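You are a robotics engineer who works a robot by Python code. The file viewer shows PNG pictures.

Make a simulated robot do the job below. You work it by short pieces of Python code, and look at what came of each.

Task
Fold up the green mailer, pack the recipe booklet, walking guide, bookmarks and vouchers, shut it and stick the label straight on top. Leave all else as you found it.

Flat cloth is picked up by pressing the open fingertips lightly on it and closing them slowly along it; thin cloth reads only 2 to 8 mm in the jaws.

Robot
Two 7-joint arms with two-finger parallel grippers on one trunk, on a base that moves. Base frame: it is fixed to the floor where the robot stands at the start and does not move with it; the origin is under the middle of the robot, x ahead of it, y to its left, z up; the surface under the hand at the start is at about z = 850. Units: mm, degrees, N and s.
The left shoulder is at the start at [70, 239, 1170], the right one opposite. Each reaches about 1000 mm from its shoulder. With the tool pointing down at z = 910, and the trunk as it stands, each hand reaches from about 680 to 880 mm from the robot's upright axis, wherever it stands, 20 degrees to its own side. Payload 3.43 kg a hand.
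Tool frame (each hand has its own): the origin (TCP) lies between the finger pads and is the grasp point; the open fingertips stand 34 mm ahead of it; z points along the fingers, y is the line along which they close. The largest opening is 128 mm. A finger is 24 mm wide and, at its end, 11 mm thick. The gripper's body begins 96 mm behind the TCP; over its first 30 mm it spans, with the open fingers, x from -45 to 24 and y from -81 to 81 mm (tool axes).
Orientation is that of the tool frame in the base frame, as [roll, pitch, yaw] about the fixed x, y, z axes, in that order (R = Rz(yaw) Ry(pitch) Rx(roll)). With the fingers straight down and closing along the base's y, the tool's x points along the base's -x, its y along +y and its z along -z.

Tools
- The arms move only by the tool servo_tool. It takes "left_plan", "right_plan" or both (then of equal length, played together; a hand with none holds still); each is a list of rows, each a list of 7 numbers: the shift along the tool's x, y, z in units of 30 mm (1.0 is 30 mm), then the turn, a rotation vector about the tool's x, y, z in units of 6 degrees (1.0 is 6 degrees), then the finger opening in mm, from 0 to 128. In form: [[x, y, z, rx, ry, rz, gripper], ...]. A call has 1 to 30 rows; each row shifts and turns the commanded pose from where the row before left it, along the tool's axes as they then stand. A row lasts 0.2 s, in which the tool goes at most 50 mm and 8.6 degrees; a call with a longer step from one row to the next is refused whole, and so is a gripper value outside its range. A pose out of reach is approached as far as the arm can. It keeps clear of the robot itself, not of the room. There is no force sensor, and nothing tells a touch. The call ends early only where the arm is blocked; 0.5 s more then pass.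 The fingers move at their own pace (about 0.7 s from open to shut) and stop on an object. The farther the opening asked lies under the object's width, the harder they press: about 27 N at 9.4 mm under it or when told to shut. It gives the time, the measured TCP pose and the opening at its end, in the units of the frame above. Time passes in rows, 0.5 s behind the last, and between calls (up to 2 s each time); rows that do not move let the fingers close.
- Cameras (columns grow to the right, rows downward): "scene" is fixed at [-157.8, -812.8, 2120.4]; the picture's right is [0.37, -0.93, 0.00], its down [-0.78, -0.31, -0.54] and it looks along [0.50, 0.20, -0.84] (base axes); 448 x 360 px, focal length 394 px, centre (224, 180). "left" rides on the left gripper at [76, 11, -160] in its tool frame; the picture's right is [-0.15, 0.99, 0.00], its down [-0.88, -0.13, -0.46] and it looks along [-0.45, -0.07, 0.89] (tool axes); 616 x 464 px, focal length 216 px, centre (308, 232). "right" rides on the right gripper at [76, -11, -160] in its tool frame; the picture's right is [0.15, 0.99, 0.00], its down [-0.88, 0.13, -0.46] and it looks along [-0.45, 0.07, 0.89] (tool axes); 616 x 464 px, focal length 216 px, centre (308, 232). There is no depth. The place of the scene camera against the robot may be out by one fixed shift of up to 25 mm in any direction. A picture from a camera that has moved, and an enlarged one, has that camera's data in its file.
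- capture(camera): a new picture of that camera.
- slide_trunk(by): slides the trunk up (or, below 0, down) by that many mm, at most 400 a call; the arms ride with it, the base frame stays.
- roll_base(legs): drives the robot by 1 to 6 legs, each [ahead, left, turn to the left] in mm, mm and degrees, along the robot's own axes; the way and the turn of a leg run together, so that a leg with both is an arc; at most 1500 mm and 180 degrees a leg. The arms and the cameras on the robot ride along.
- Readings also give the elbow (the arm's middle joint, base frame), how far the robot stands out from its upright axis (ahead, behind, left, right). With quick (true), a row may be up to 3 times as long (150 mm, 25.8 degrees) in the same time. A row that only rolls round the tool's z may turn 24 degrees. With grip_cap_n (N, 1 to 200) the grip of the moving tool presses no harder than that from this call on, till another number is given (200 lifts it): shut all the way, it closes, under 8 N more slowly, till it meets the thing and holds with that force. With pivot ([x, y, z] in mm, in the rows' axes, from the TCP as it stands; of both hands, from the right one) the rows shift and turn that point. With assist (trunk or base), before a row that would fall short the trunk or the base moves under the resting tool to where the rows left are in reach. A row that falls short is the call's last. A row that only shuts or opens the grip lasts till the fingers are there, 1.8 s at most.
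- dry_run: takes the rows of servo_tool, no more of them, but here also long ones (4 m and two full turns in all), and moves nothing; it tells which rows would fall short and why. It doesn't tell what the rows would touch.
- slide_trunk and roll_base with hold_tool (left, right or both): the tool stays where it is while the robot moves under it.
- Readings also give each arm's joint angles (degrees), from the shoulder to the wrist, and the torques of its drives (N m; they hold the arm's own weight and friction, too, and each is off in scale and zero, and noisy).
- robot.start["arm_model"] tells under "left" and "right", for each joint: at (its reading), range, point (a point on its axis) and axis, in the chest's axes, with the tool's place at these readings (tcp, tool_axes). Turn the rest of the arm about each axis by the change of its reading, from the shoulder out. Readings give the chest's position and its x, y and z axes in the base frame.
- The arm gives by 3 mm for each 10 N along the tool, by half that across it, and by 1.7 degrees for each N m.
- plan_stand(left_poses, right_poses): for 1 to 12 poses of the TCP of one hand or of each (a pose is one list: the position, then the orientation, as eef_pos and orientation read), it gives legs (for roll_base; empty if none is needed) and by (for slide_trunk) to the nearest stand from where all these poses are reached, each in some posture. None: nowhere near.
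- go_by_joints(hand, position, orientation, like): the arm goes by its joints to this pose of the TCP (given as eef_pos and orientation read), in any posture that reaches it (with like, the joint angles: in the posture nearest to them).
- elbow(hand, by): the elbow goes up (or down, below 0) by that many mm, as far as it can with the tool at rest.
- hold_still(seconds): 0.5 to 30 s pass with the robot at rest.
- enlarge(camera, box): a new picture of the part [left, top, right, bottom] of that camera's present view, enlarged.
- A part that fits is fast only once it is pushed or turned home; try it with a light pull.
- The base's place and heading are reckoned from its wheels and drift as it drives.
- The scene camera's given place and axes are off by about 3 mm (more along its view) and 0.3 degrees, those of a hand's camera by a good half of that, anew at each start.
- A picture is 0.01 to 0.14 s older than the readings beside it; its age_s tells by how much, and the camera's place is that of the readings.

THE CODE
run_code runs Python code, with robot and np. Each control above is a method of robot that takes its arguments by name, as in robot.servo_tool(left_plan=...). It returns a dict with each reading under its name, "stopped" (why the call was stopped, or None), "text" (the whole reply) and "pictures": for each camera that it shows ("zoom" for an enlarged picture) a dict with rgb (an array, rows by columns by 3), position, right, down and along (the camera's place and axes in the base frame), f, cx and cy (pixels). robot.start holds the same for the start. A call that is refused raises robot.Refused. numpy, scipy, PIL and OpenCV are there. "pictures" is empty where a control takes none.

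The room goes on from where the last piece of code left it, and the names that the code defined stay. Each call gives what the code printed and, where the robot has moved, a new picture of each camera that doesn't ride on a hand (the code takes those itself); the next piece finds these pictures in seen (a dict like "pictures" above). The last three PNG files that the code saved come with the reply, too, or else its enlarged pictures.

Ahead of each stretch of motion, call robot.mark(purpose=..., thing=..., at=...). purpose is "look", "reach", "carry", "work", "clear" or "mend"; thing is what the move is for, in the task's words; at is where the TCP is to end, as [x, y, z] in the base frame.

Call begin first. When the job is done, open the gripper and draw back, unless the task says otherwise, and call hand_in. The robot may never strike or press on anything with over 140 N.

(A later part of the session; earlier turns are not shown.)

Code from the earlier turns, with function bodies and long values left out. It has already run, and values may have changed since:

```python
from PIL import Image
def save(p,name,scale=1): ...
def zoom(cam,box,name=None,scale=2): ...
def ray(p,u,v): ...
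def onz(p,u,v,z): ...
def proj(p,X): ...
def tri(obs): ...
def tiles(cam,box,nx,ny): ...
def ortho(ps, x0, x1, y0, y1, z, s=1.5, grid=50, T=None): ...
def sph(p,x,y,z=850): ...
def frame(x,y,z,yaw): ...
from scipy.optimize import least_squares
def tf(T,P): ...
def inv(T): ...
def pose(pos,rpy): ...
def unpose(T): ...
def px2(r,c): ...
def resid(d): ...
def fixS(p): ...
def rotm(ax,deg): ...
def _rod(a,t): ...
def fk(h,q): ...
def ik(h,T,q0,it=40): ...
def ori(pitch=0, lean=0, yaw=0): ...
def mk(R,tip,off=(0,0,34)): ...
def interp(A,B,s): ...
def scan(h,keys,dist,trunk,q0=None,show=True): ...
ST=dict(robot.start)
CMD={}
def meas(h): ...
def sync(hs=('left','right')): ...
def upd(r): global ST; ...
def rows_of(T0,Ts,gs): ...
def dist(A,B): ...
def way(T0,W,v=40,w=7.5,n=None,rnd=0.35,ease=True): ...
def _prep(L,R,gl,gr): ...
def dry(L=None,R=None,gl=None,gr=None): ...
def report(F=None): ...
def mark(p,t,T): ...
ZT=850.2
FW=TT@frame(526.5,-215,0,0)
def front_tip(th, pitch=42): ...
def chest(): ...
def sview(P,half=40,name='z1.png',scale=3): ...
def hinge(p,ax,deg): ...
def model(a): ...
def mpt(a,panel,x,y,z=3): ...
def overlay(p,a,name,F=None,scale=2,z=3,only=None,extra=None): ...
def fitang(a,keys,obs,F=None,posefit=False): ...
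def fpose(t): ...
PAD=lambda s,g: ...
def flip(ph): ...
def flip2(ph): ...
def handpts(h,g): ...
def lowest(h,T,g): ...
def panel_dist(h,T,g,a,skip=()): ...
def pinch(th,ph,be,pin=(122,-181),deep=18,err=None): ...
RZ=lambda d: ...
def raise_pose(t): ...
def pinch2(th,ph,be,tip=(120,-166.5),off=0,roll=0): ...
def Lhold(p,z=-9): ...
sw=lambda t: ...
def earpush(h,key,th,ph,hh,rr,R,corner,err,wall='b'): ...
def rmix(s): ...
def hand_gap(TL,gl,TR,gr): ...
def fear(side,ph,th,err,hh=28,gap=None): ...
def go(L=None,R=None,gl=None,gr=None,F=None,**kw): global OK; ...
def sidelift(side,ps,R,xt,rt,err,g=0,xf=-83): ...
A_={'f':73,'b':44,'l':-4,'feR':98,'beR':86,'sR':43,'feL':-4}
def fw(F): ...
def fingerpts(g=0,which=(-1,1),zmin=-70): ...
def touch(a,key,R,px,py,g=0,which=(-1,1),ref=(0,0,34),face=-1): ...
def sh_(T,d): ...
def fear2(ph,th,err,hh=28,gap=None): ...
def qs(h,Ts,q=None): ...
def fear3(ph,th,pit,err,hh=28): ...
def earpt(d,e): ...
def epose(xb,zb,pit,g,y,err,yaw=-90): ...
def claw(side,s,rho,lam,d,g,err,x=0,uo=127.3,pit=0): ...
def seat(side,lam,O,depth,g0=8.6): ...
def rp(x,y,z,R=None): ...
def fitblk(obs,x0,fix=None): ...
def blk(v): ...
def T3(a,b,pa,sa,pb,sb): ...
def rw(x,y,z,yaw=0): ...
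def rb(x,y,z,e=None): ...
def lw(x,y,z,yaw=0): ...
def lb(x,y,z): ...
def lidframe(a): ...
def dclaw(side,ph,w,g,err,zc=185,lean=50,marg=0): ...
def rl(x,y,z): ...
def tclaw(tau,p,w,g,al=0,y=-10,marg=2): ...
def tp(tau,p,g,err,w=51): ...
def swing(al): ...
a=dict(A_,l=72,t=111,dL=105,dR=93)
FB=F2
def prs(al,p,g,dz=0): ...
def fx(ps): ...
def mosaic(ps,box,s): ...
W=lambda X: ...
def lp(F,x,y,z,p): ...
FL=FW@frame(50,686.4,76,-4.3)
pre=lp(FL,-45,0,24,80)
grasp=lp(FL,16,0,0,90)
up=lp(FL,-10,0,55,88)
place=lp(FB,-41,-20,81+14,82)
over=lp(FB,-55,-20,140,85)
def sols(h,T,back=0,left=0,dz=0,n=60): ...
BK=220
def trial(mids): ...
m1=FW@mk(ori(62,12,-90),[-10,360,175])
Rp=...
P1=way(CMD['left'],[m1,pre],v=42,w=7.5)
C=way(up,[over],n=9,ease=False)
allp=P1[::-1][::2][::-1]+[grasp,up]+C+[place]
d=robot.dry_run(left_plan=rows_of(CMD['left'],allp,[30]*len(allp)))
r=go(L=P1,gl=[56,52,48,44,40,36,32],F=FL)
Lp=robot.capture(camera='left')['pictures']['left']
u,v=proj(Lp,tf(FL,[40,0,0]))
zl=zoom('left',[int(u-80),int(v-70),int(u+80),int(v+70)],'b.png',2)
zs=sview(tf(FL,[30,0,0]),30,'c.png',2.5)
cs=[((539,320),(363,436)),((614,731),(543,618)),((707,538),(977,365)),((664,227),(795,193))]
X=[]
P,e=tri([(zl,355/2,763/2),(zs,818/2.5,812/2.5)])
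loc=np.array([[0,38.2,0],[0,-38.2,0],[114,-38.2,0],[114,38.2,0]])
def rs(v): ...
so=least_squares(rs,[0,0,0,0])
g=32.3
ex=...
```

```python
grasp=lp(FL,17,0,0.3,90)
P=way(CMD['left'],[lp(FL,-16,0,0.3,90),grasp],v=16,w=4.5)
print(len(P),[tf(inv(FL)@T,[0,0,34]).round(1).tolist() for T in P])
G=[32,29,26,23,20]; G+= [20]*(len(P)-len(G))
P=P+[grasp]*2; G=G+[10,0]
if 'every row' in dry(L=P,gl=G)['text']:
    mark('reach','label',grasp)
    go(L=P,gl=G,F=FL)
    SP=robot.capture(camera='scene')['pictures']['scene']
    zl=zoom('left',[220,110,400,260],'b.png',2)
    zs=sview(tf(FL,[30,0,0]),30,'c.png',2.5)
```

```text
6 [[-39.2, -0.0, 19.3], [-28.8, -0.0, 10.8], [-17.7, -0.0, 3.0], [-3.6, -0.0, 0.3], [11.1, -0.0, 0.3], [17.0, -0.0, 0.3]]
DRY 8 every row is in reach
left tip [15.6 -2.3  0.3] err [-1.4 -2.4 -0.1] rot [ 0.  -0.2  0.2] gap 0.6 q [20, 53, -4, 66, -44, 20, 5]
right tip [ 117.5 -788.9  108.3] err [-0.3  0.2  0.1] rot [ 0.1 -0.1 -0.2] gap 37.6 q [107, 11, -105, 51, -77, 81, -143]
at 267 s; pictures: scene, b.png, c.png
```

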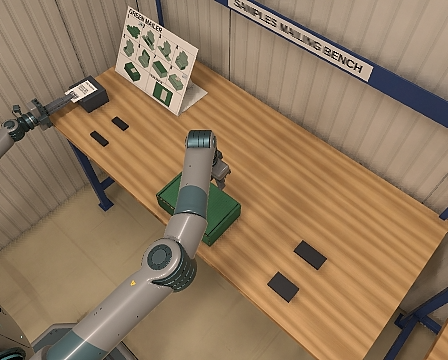

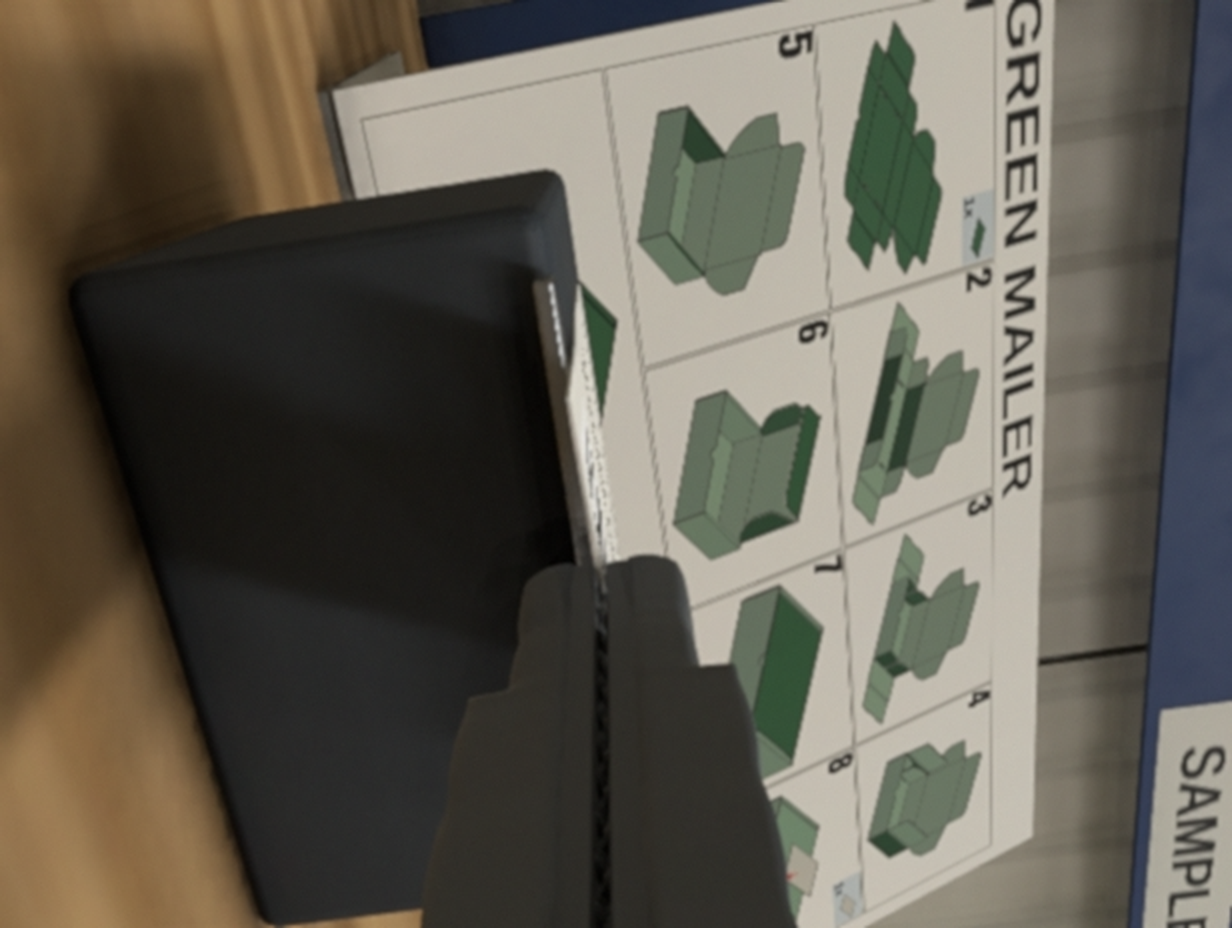

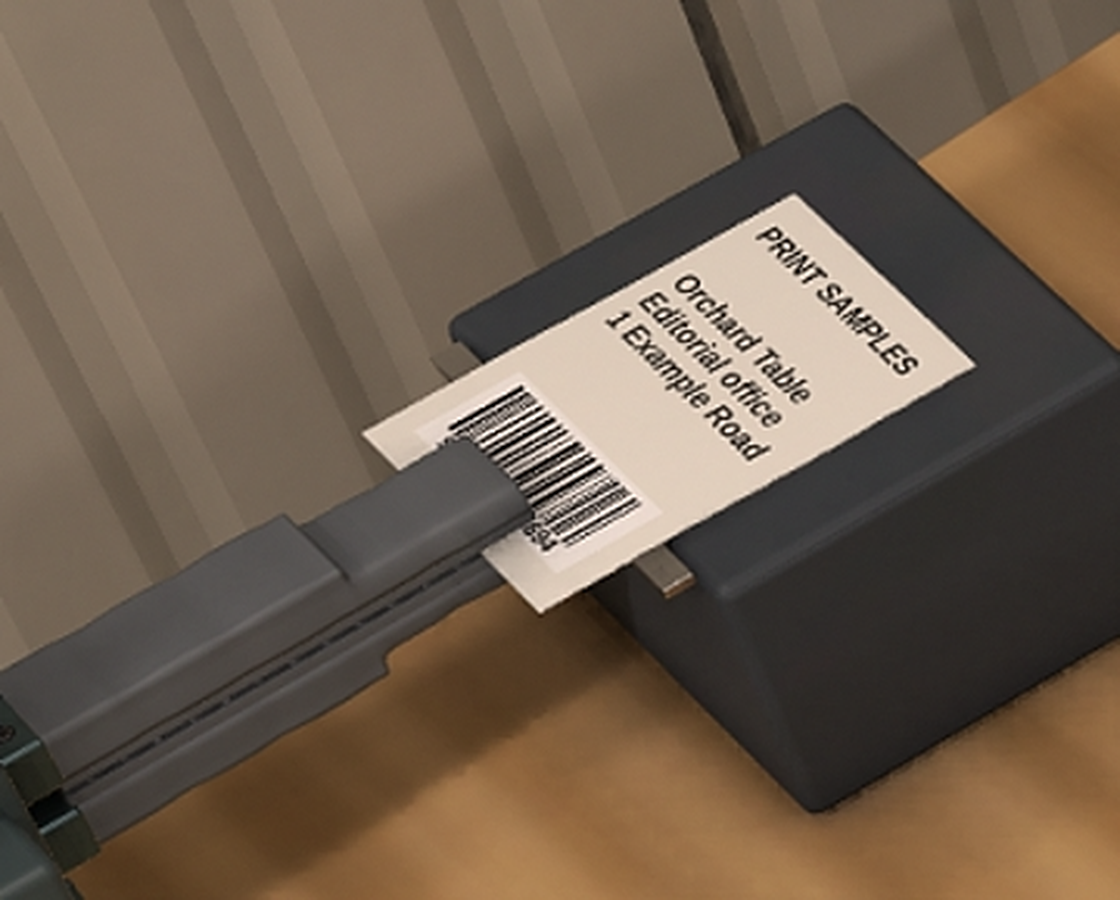

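```python
up=lp(FL,-8,-10,62,90)
P=[lp(FL,16,0,3,90),lp(FL,13,0,11,90),lp(FL,8,0,24,90),lp(FL,2,-2,40,90),lp(FL,-4,-6,55,90),up]
if 'every row' in dry(L=P,gl=0)['text']:
    mark('carry','label',up)
    go(L=P,gl=0,F=FL)
    SP=robot.capture(camera='scene')['pictures']['scene']
    zl=zoom('left',[200,110,400,260],'b.png',2)
    zs=sview(tf(FL,[30,0,30]),36,'c.png',2.5)
```

```text
DRY 6 every row is in reach
left tip [-10.7  -8.5  61.5] err [-2.7  1.4 -0.6] rot [-0.1 -0.1  0.2] gap 0.6 q [13, 63, -5, 78, -42, 12, 15]
right tip [ 117.6 -789.   108.3] err [-0.3  0.1  0.1] rot [ 0.1 -0.1 -0.2] gap 37.6 q [107, 11, -105, 51, -77, 81, -143]
at 269 s; pictures: scene, b.png, c.png
```

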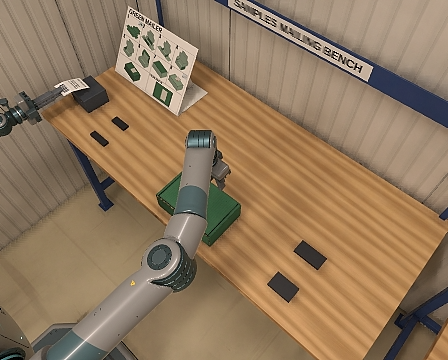

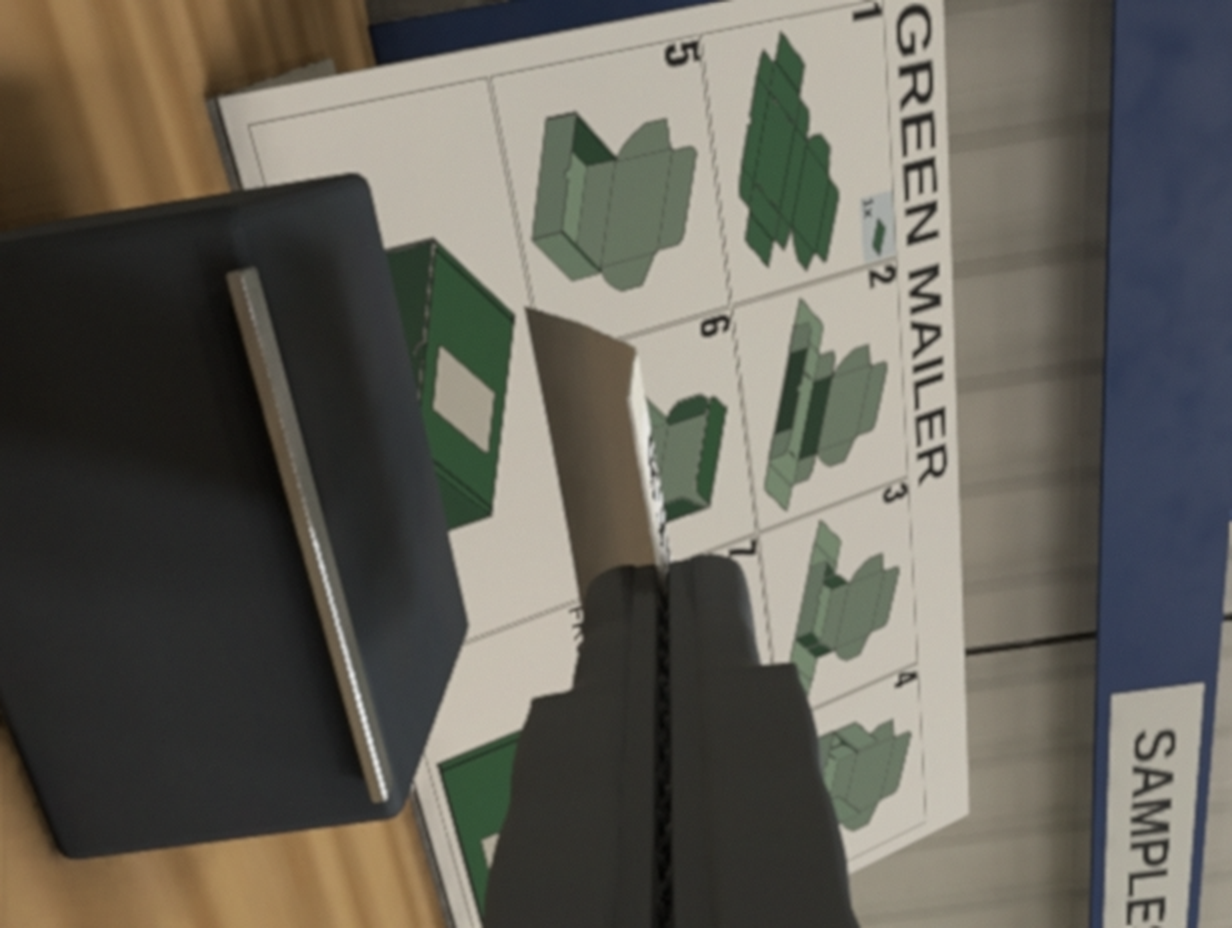

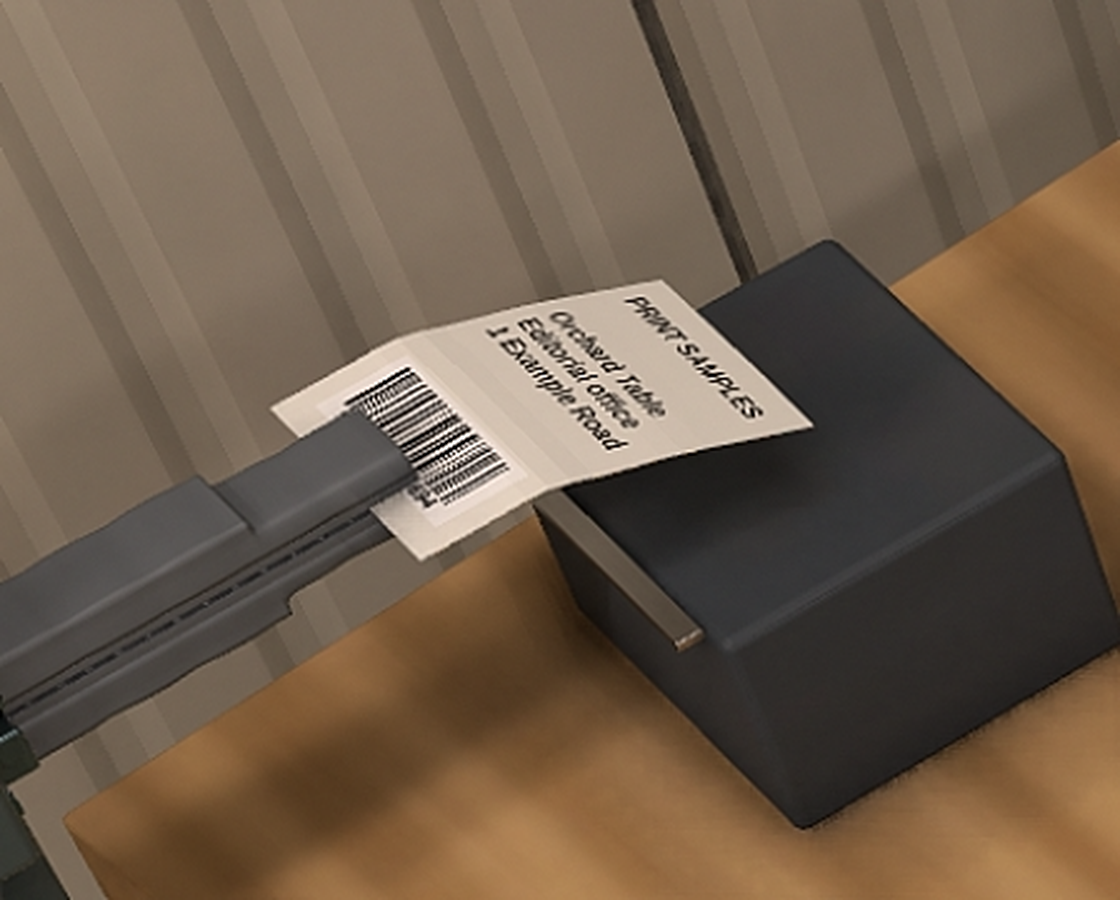

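```python
Hn=meas('left')@inv(lp(np.eye(4),0,0,0,90))   # frame at the fingertips: x along the fingers, z up
for n,a_,b_ in (('nearL',(628,398),(270,408)),('bendL',(636,347),(395,338)),('farL',(526,306),(661,280))):
    P,e=tri([(zl,a_[0]/2,a_[1]/2),(zs,b_[0]/2.5,b_[1]/2.5)]); print(n,tf(inv(Hn),P).round(1),e)
zt=Hn[2,3]
for n,b_,dz in (('nearL',(270,408),0),('nearR',(420,560),0),('bendL',(395,338),0),('bendR',(545,490),0),('farL',(661,280),-31),('farR',(814,427),-31)):
    print(n,tf(inv(Hn),onz(zs,b_[0]/2.5,b_[1]/2.5,zt+dz)).round(1))
# box pose anew from the right hand's camera
Rp=robot.capture(camera='right')['pictures']['right']
zr=zoom('right',[230,10,510,230]); 
aC=dict(A_,b=89,l=91.5,t=92,dL=105,dR=93,f=88.5)
overlay(zr,aC,'a.png',scale=2,only=['l','stL','stR','f','sL','sR'],z=0); save(zr,'b.png',2)
```

```text
nearL [-16.1  38.6   0.7] [0.7, 0.7]
bendL [21.1 38.5  1. ] [0.7, 0.7]
farL [ 92.8  37.6 -23.8] [0.6, 0.6]
nearL [-15.7  40.4   0.1]
nearR [-16.2 -34.6  -0. ]
bendL [21.7 40.6  0. ]
bendR [ 20.4 -35.   -0.1]
farL [ 95.7  46.7 -31.1]
farR [ 94.8 -29.9 -31.2]
at 269 s; pictures: a.png, b.png
```

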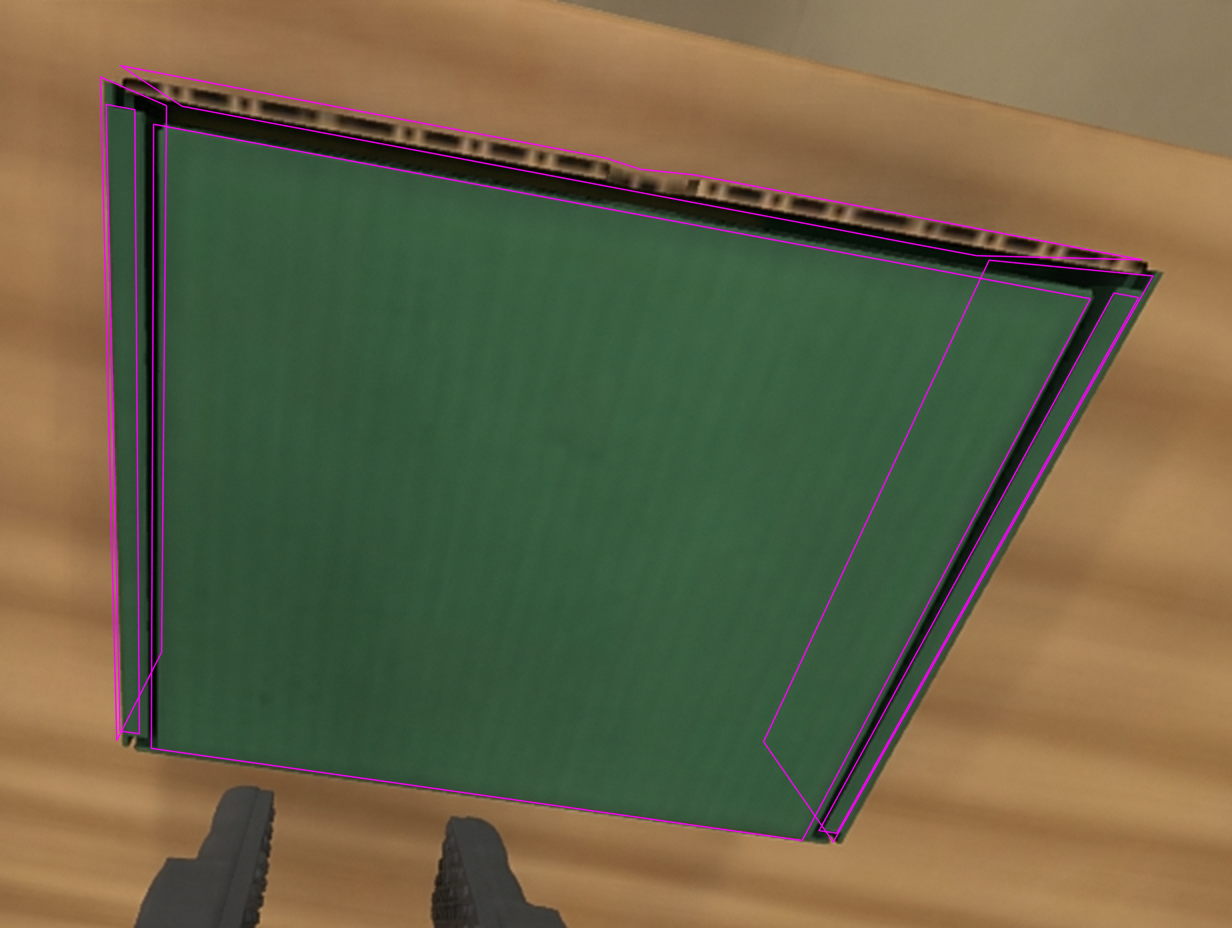

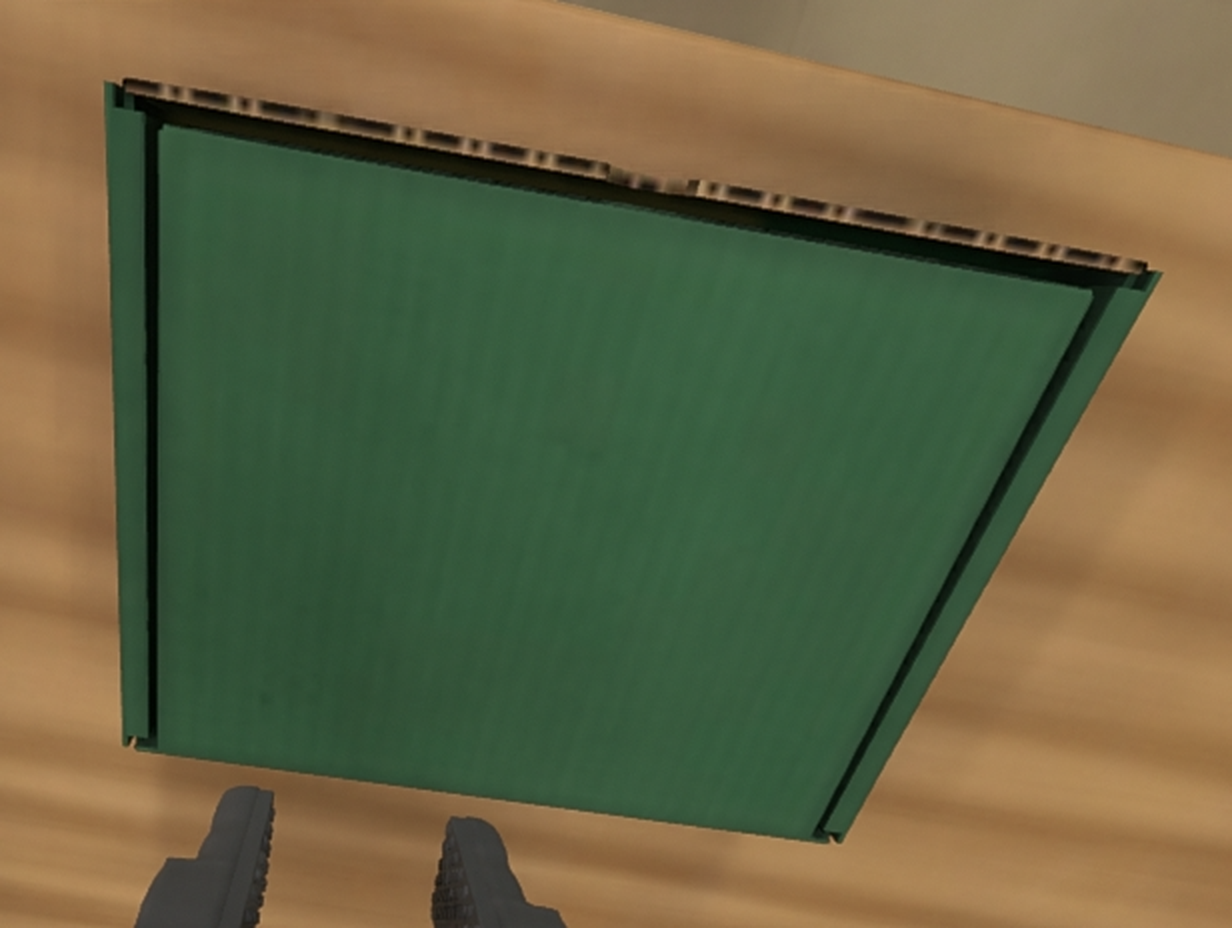

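```python
cz=[((1162,272),(-83,127.5)),((839,843),(83,127.5)),((105,81),(-83,-127.5)),((123,746),(83,-127.5))]
def rs(v): return np.concatenate([proj(zr,tf(FB@frame(v[0],v[1],0,v[2]),[x,y*v[4],80+v[3]]))-np.array(c)/2 for c,(x,y) in cz])
so=least_squares(rs,[0,0,0,0,1]); print(so.x.round(2),so.fun.round(1))
FB=FB@frame(so.x[0],so.x[1],0,so.x[2]); print(fw(FB))
hov=lp(FB,-37,-21.5,81+42,90)
P=way(CMD['left'],[lp(FB,-37,150,81+55,90),hov],v=42,w=7.5)
print(len(P),qs('left',P)[-1],[hand_gap(T,0,CMD['right'],38) for T in P[-5:]])
if 'every row' in dry(L=P,gl=0)['text']:
    mark('carry','label',hov)
    go(L=P,gl=0)
    print(W(ST['left_elbow']))
    SP=robot.capture(camera='scene')['pictures']['scene']
    zl=zoom('left',[200,110,400,260],'a.png',2)
    zr=zoom('right',[230,10,510,230],'b.png',2)
    zs=sview(tf(FB,[0,-20,90]),55,'c.png',2.5)
```

```text
[-0.16  1.31  0.35  1.58  0.99] [-0.2 -0.1  0.3  0.2  0.  -0.  -0.1 -0.1]
(array([ 62.2, -59.5]), np.float64(1.5))
20 ([40, -1, -61, 97, -45, -76, -26], 0) [149, 119, 95, 85, 86]
DRY 20 every row is in reach
left tip [-39.  -20.8 122.1] err [-2.   0.6 -1. ] rot [ 0.2 -0.2  0.2] gap 0.6 q [43, 1, -65, 99, -43, -80, -23]
right tip [ 43.9 -53.1 182.2] err [-0.9 -2.2 -2. ] rot [ 0.2 -0.2 -0.2] gap 37.6 q [107, 11, -105, 51, -77, 81, -143]
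[-342.7  217.3   15.8]
at 274 s; pictures: scene, a.png, b.png, c.png
```

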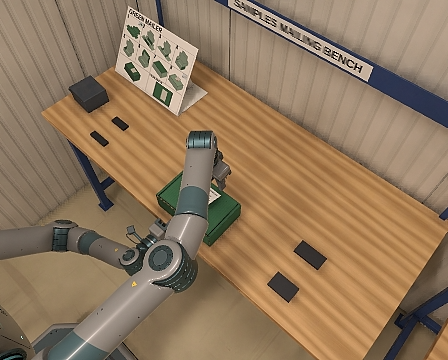

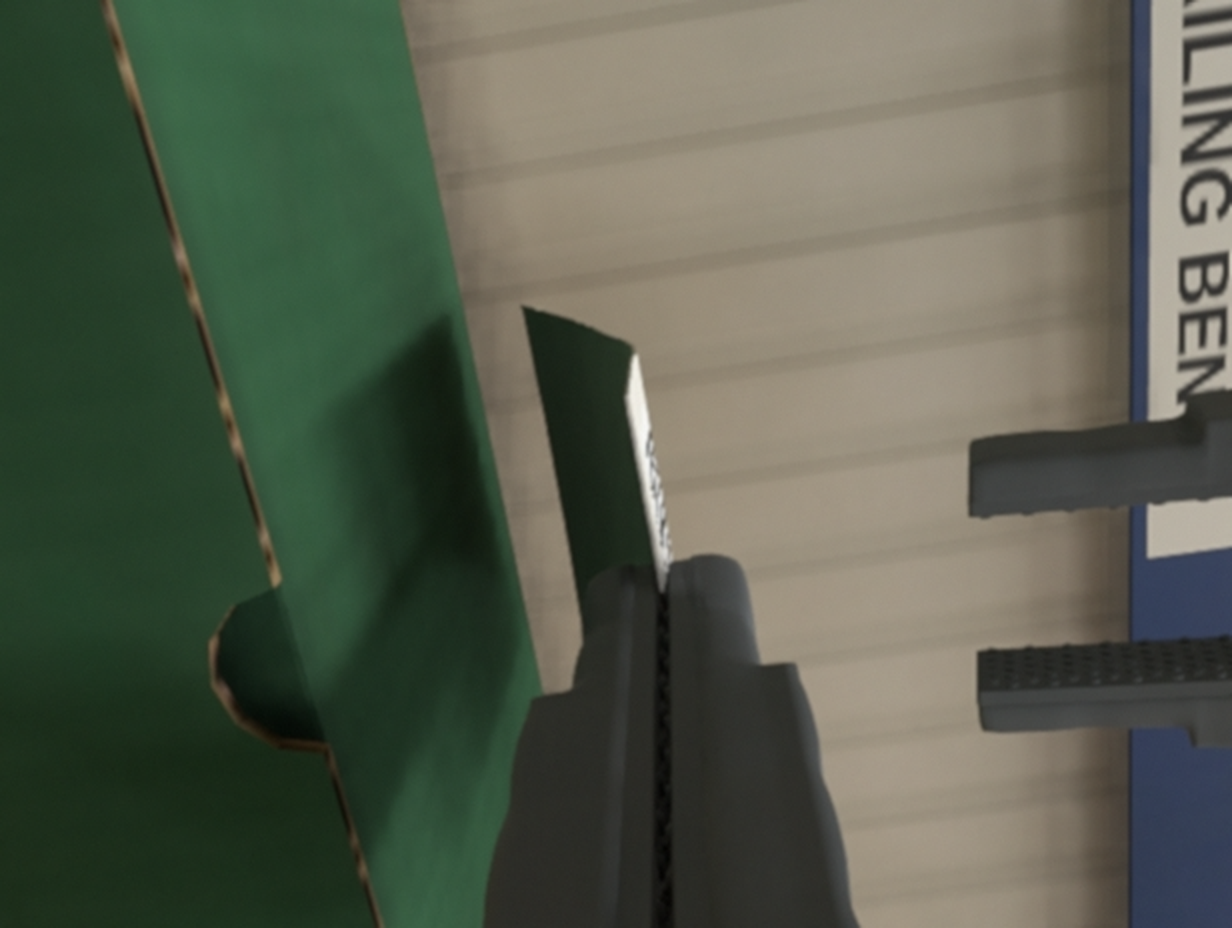

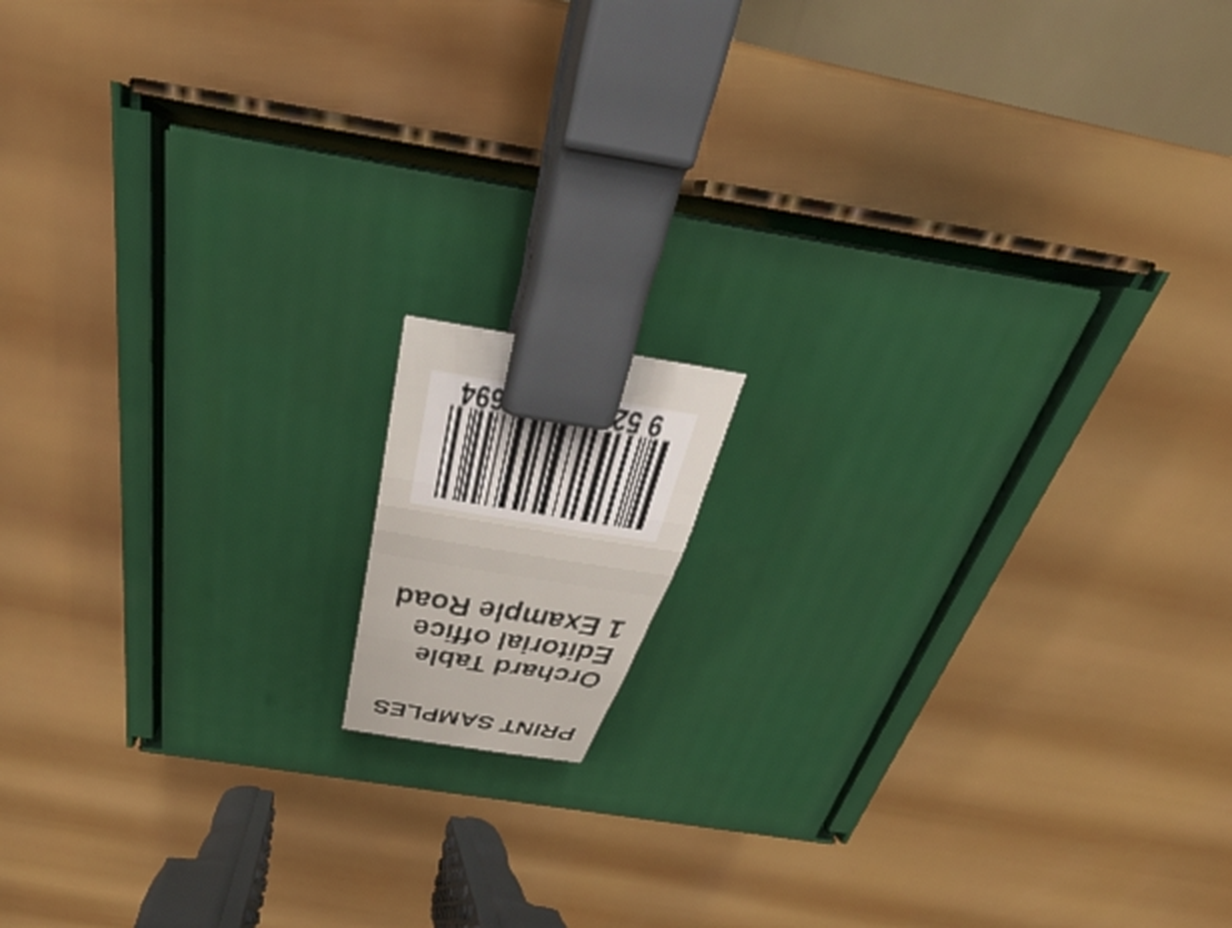

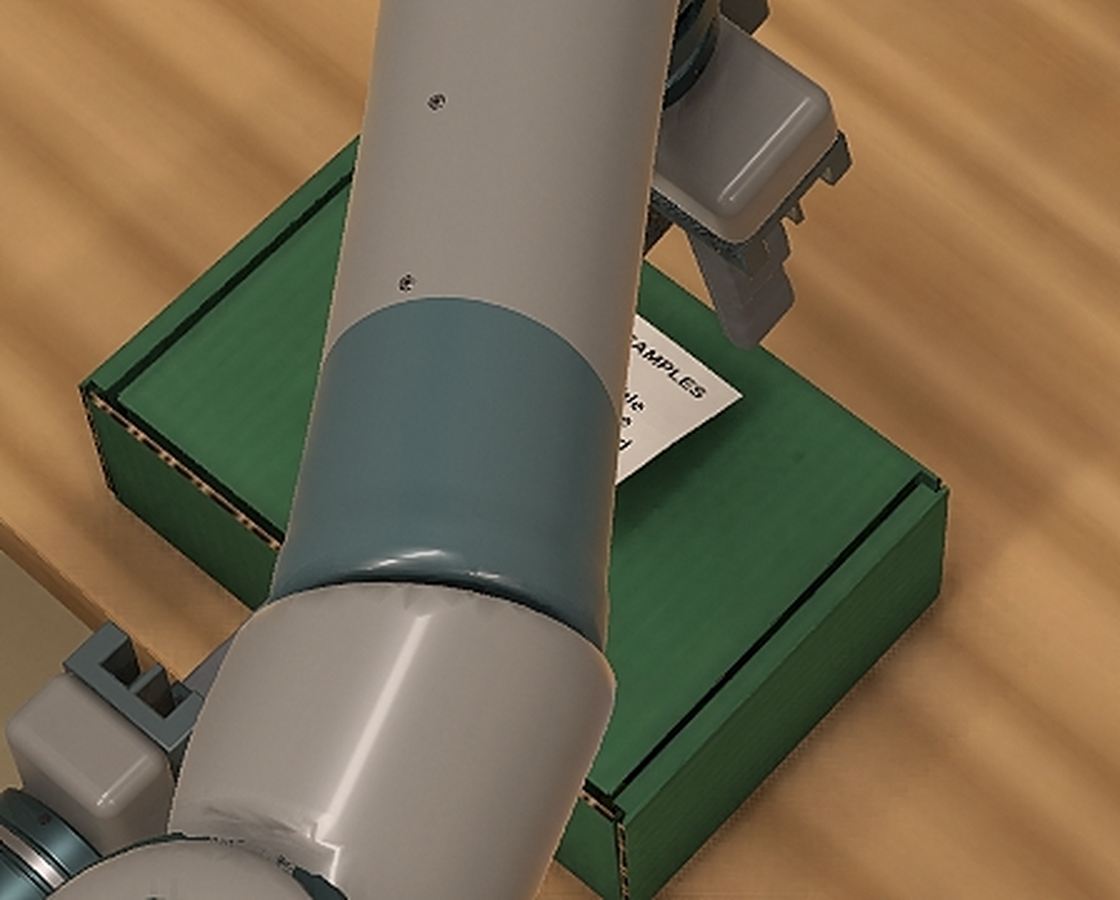

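```python
cz=[((1169,272),(-83,126.5)),((845,843),(83,126.5)),((111,81),(-83,-126.5)),((127,746),(83,-126.5))]
def rs(v): return np.concatenate([proj(zr,tf(FB@frame(v[0],v[1],0,v[2]),[x,y*v[4],80+v[3]]))-np.array(c)/2 for c,(x,y) in cz])
so=least_squares(rs,[0,0,0,0,1]); print(so.x.round(2),so.fun.round(1))
Fx=FB@frame(so.x[0],so.x[1],0,so.x[2])
def pair(pL,pR,w=76):
    zz=least_squares(lambda z:np.linalg.norm(onz(zr,pL[0]/2,pL[1]/2,ZT+z[0])-onz(zr,pR[0]/2,pR[1]/2,ZT+z[0]))-w,[110]).x[0]
    A,B=[tf(inv(Fx),onz(zr,p[0]/2,p[1]/2,ZT+zz)) for p in (pL,pR)]
    print(A.round(1),B.round(1),'mid',((A+B)/2).round(1),'yaw',round(float(np.degrees(np.arctan2(-(A-B)[0],(A-B)[1]))),2)); return (A+B)/2
n_=pair((747,374),(405,315)); f_=pair((583,763),(342,728))
print('axis yaw',np.degrees(np.arctan2((f_-n_)[1],(f_-n_)[0])))
for n,a_,b_ in (('nearL',(626,398),(747,374)),('farL',(522,305),(583,763))):
    P,e=tri([(zl,a_[0]/2,a_[1]/2),(zr,b_[0]/2,b_[1]/2)]); print(n,tf(inv(Fx),P).round(1),e)
# lid height as the left camera sees it: back edge and front edge
print(tf(inv(FB),zl['position']).round(1))
ex=[tf(FB,[(84,-115,z),(84,115,z)]) for z in (81,)]+[tf(FB,[(-76,-115,z),(-76,115,z)]) for z in (78.5,)]+[tf(FB,[(-84,-115,z),(-84,115,z)]) for z in (79,)]
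overlay(zl,aC,'a.png',only=[],extra=ex)
```

```text
[-1.3  -0.1  -0.04  0.64  1.01] [-0.1 -0.   0.1  0.1  0.   0.  -0.  -0.1]
[-52.   20.4 123.7] [-52.3 -55.6 123.7] mid [-52.2 -17.6 123.7] yaw -0.21
[ 56.   19.7 101.5] [ 55.4 -56.3 101.5] mid [ 55.7 -18.3 101.5] yaw -0.4
axis yaw -0.3918640403740838
nearL [-52.4  18.8 123.4] [1.7, 1.7]
farL [56.7 18.6 98.8] [1.9, 1.9]
[-231.9   53.6  133.5]
at 274 s; pictures: a.png
```

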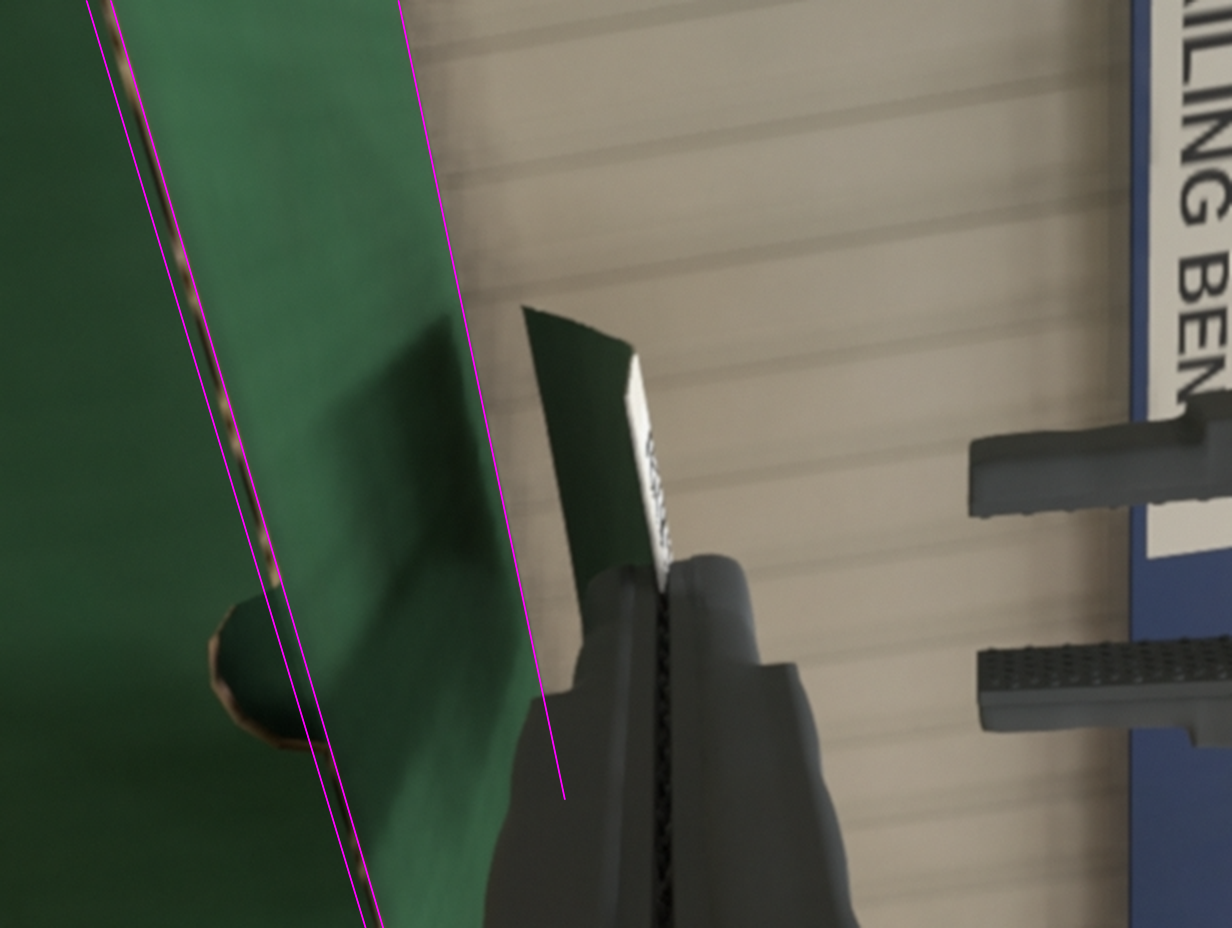

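```python
def lq(x,z,p,y=-23.3): return FB@frame(x,y,0,0.35)@mk(ori(p,0,-90),[0,0,z])
Lq=[lq(-36.6,118,90,-22.6),lq(-36.4,110,90),lq(-37.3,103.5,88.5),lq(-39.3,98.5,85.5),lq(-40.8,95,82),lq(-41.2,94,80.5)]
def rq(x,z,p=6,y=-20): return FB@mk(ori(p,0,0),[x,y,z])
Rq=way(CMD['right'],[rq(42,104)],n=6)
print([hand_gap(a_,0,b_,38) for a_,b_ in zip(Lq,Rq)], qs('right',[rq(42,78),rq(-36,76)]), lowest('left',Lq[-1],0))
if 'every row' in dry(L=Lq,R=Rq,gl=0,gr=38)['text']:
    mark('carry','label',Lq[-1])
    go(L=Lq,R=Rq,gl=0,gr=38)
    zl=zoom('left',[200,110,400,260],'a.png',2)
    Rp=robot.capture(camera='right')['pictures']['right']; save(Rp,'b.png',2)
```

```text
[83, 78, 74, 72, 70, 70] [([95, 5, -99, 40, -84, 83, -147], 0), ([97, 17, -99, 70, -86, 82, -129], 0)] {'fing': 84, 'body': 46, 'cam': 114, 'wrist': 74}
DRY 6 every row is in reach
left tip [-41.9 -22.6  92.6] err [-0.7  0.6 -1.3] rot [0.1 0.2 0.1] gap 0.6 q [42, -1, -62, 99, -35, -84, -28]
right tip [ 41.4 -19.7 103.8] err [-0.8  0.3 -0.2] rot [ 0.1 -0.3 -0.1] gap 37.6 q [100, 5, -106, 42, -76, 82, -146]
at 277 s; pictures: scene, a.png, b.png
```

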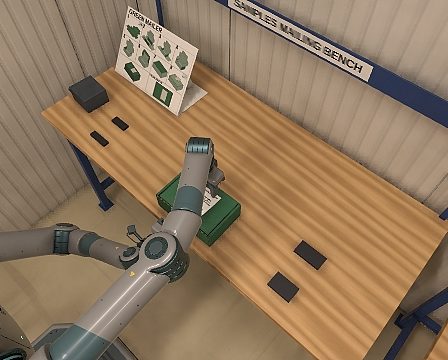

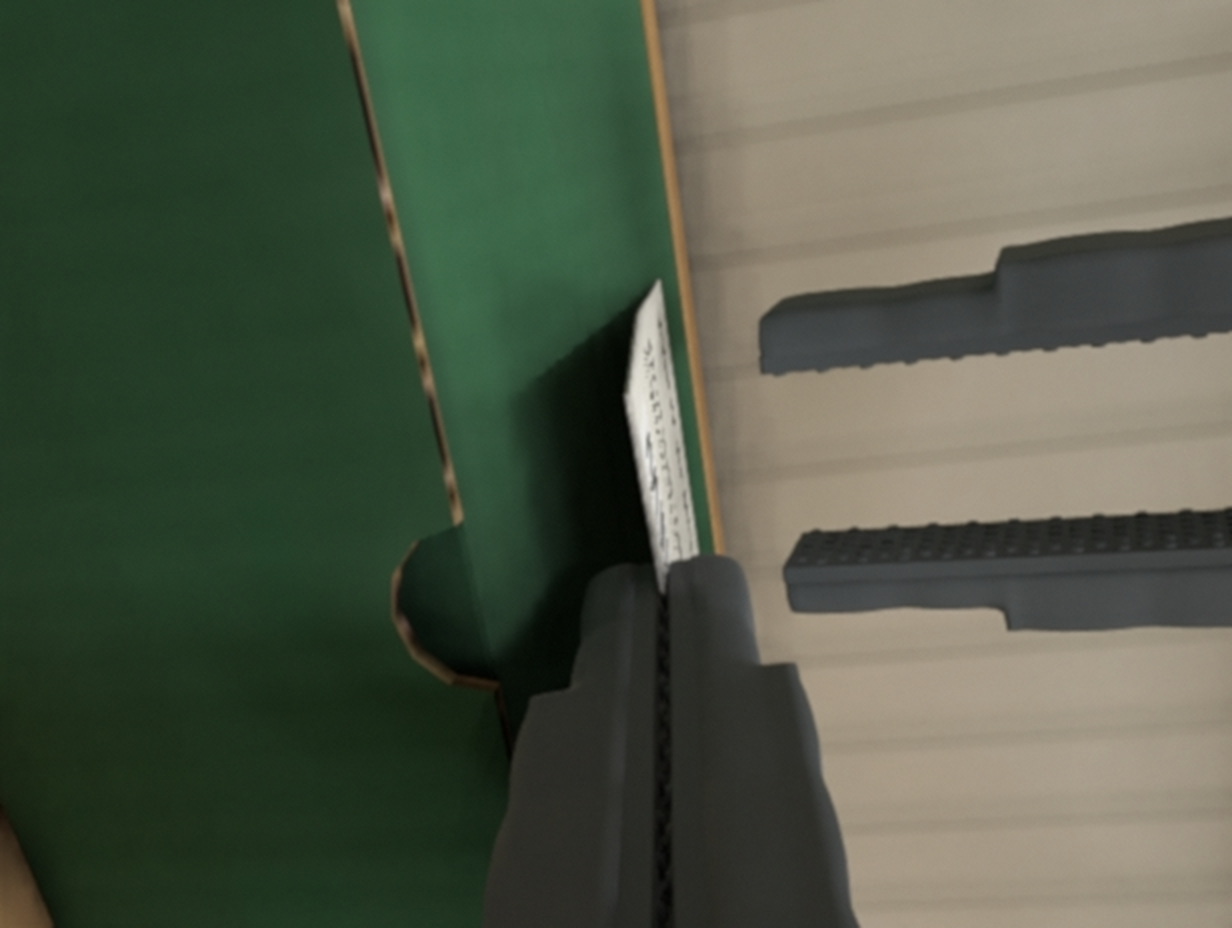

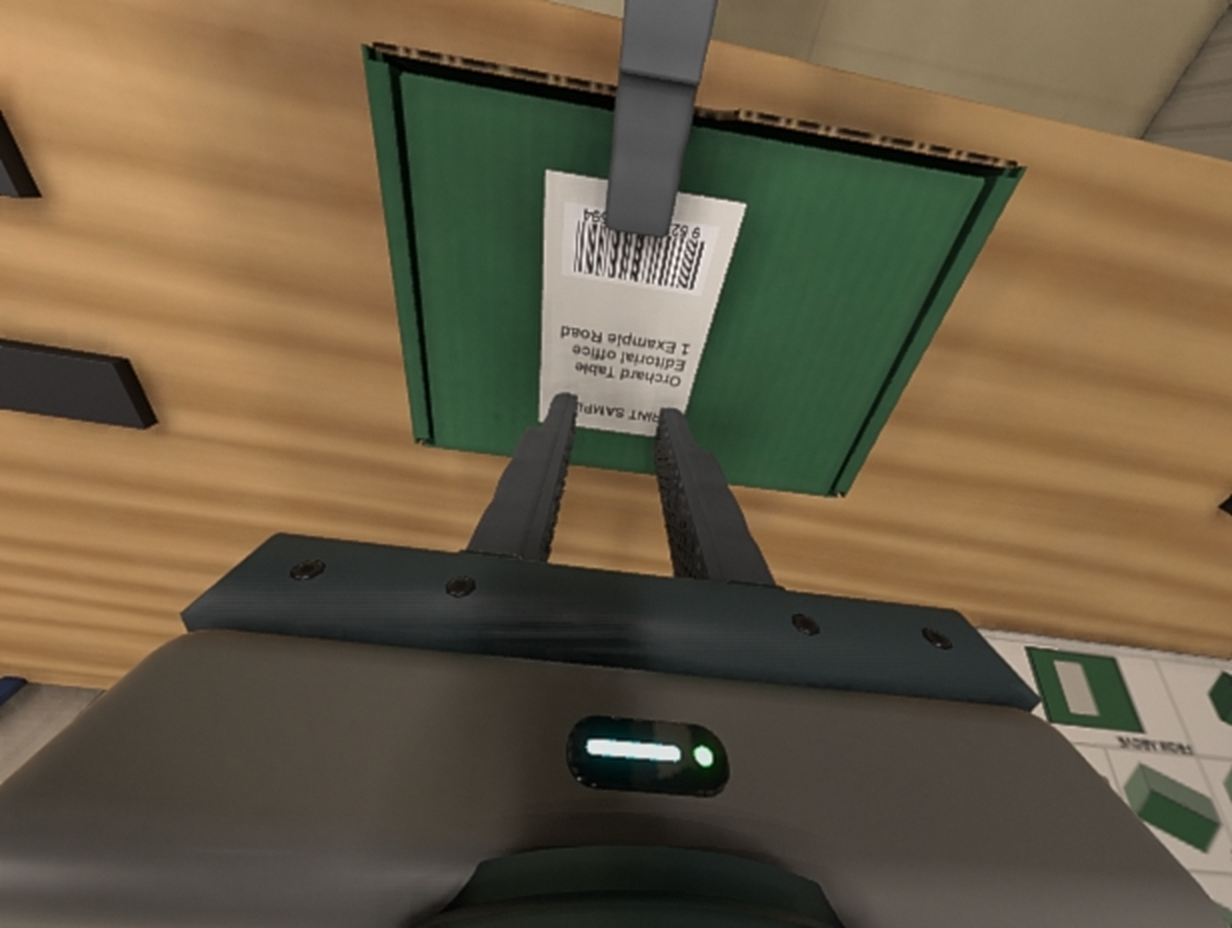

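```python
tl=tiles('right',[170,10,530,260],2,2)
o=ortho(tl,-100,100,-140,140,80.3,s=4.5,T=FB,grid=20); Image.fromarray(o).save('a.png')
```

```text
at 277 s; pictures: a.png
```

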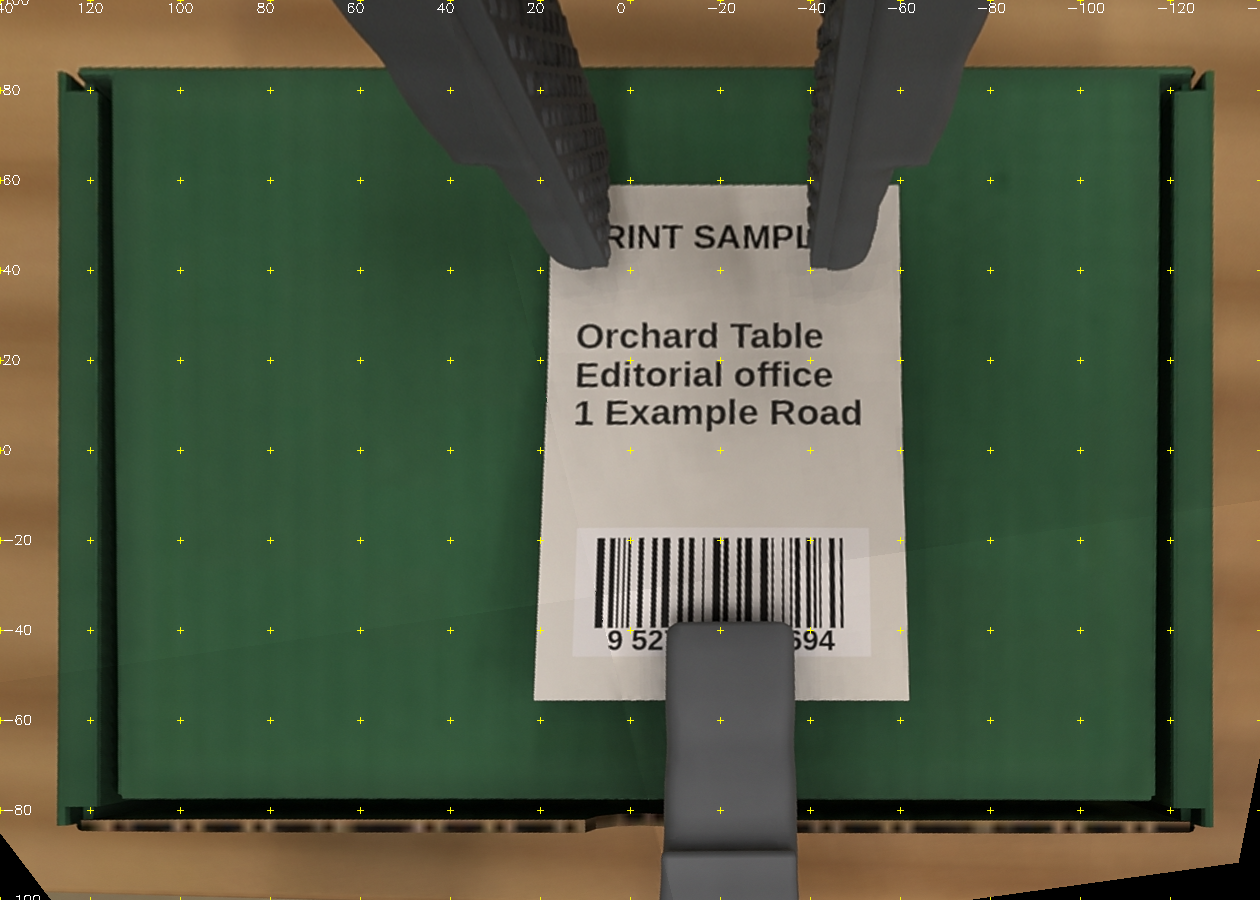

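```python
Rq=[rq(42.5,96,5),rq(43,87,4),rq(43,81,3),rq(43,77.5,3),rq(43,76,3)]
print(qs('right',Rq)[-1])
if 'every row' in dry(R=Rq,gr=38)['text']:
    mark('work','label',Rq[-1])
    go(R=Rq,gr=38)
    zl=zoom('left',[200,110,400,260],'a.png',2)
    zr=zoom('right',[170,10,530,260],'b.png',2)
```

```text
([93, 1, -94, 30, -86, 88, -153], 0)
DRY 5 every row is in reach
left tip [-41.9 -22.5  92.7] err [-0.7  0.7 -1.2] rot [0.1 0.1 0.1] gap 0.6 q [42, -1, -62, 99, -35, -84, -28]
right tip [ 43.5 -19.   80.4] err [0.3 1.  4.3] rot [-0.  -0.3 -0.2] gap 37.6 q [96, 1, -105, 32, -76, 84, -152]
at 278 s; pictures: scene, a.png, b.png
```

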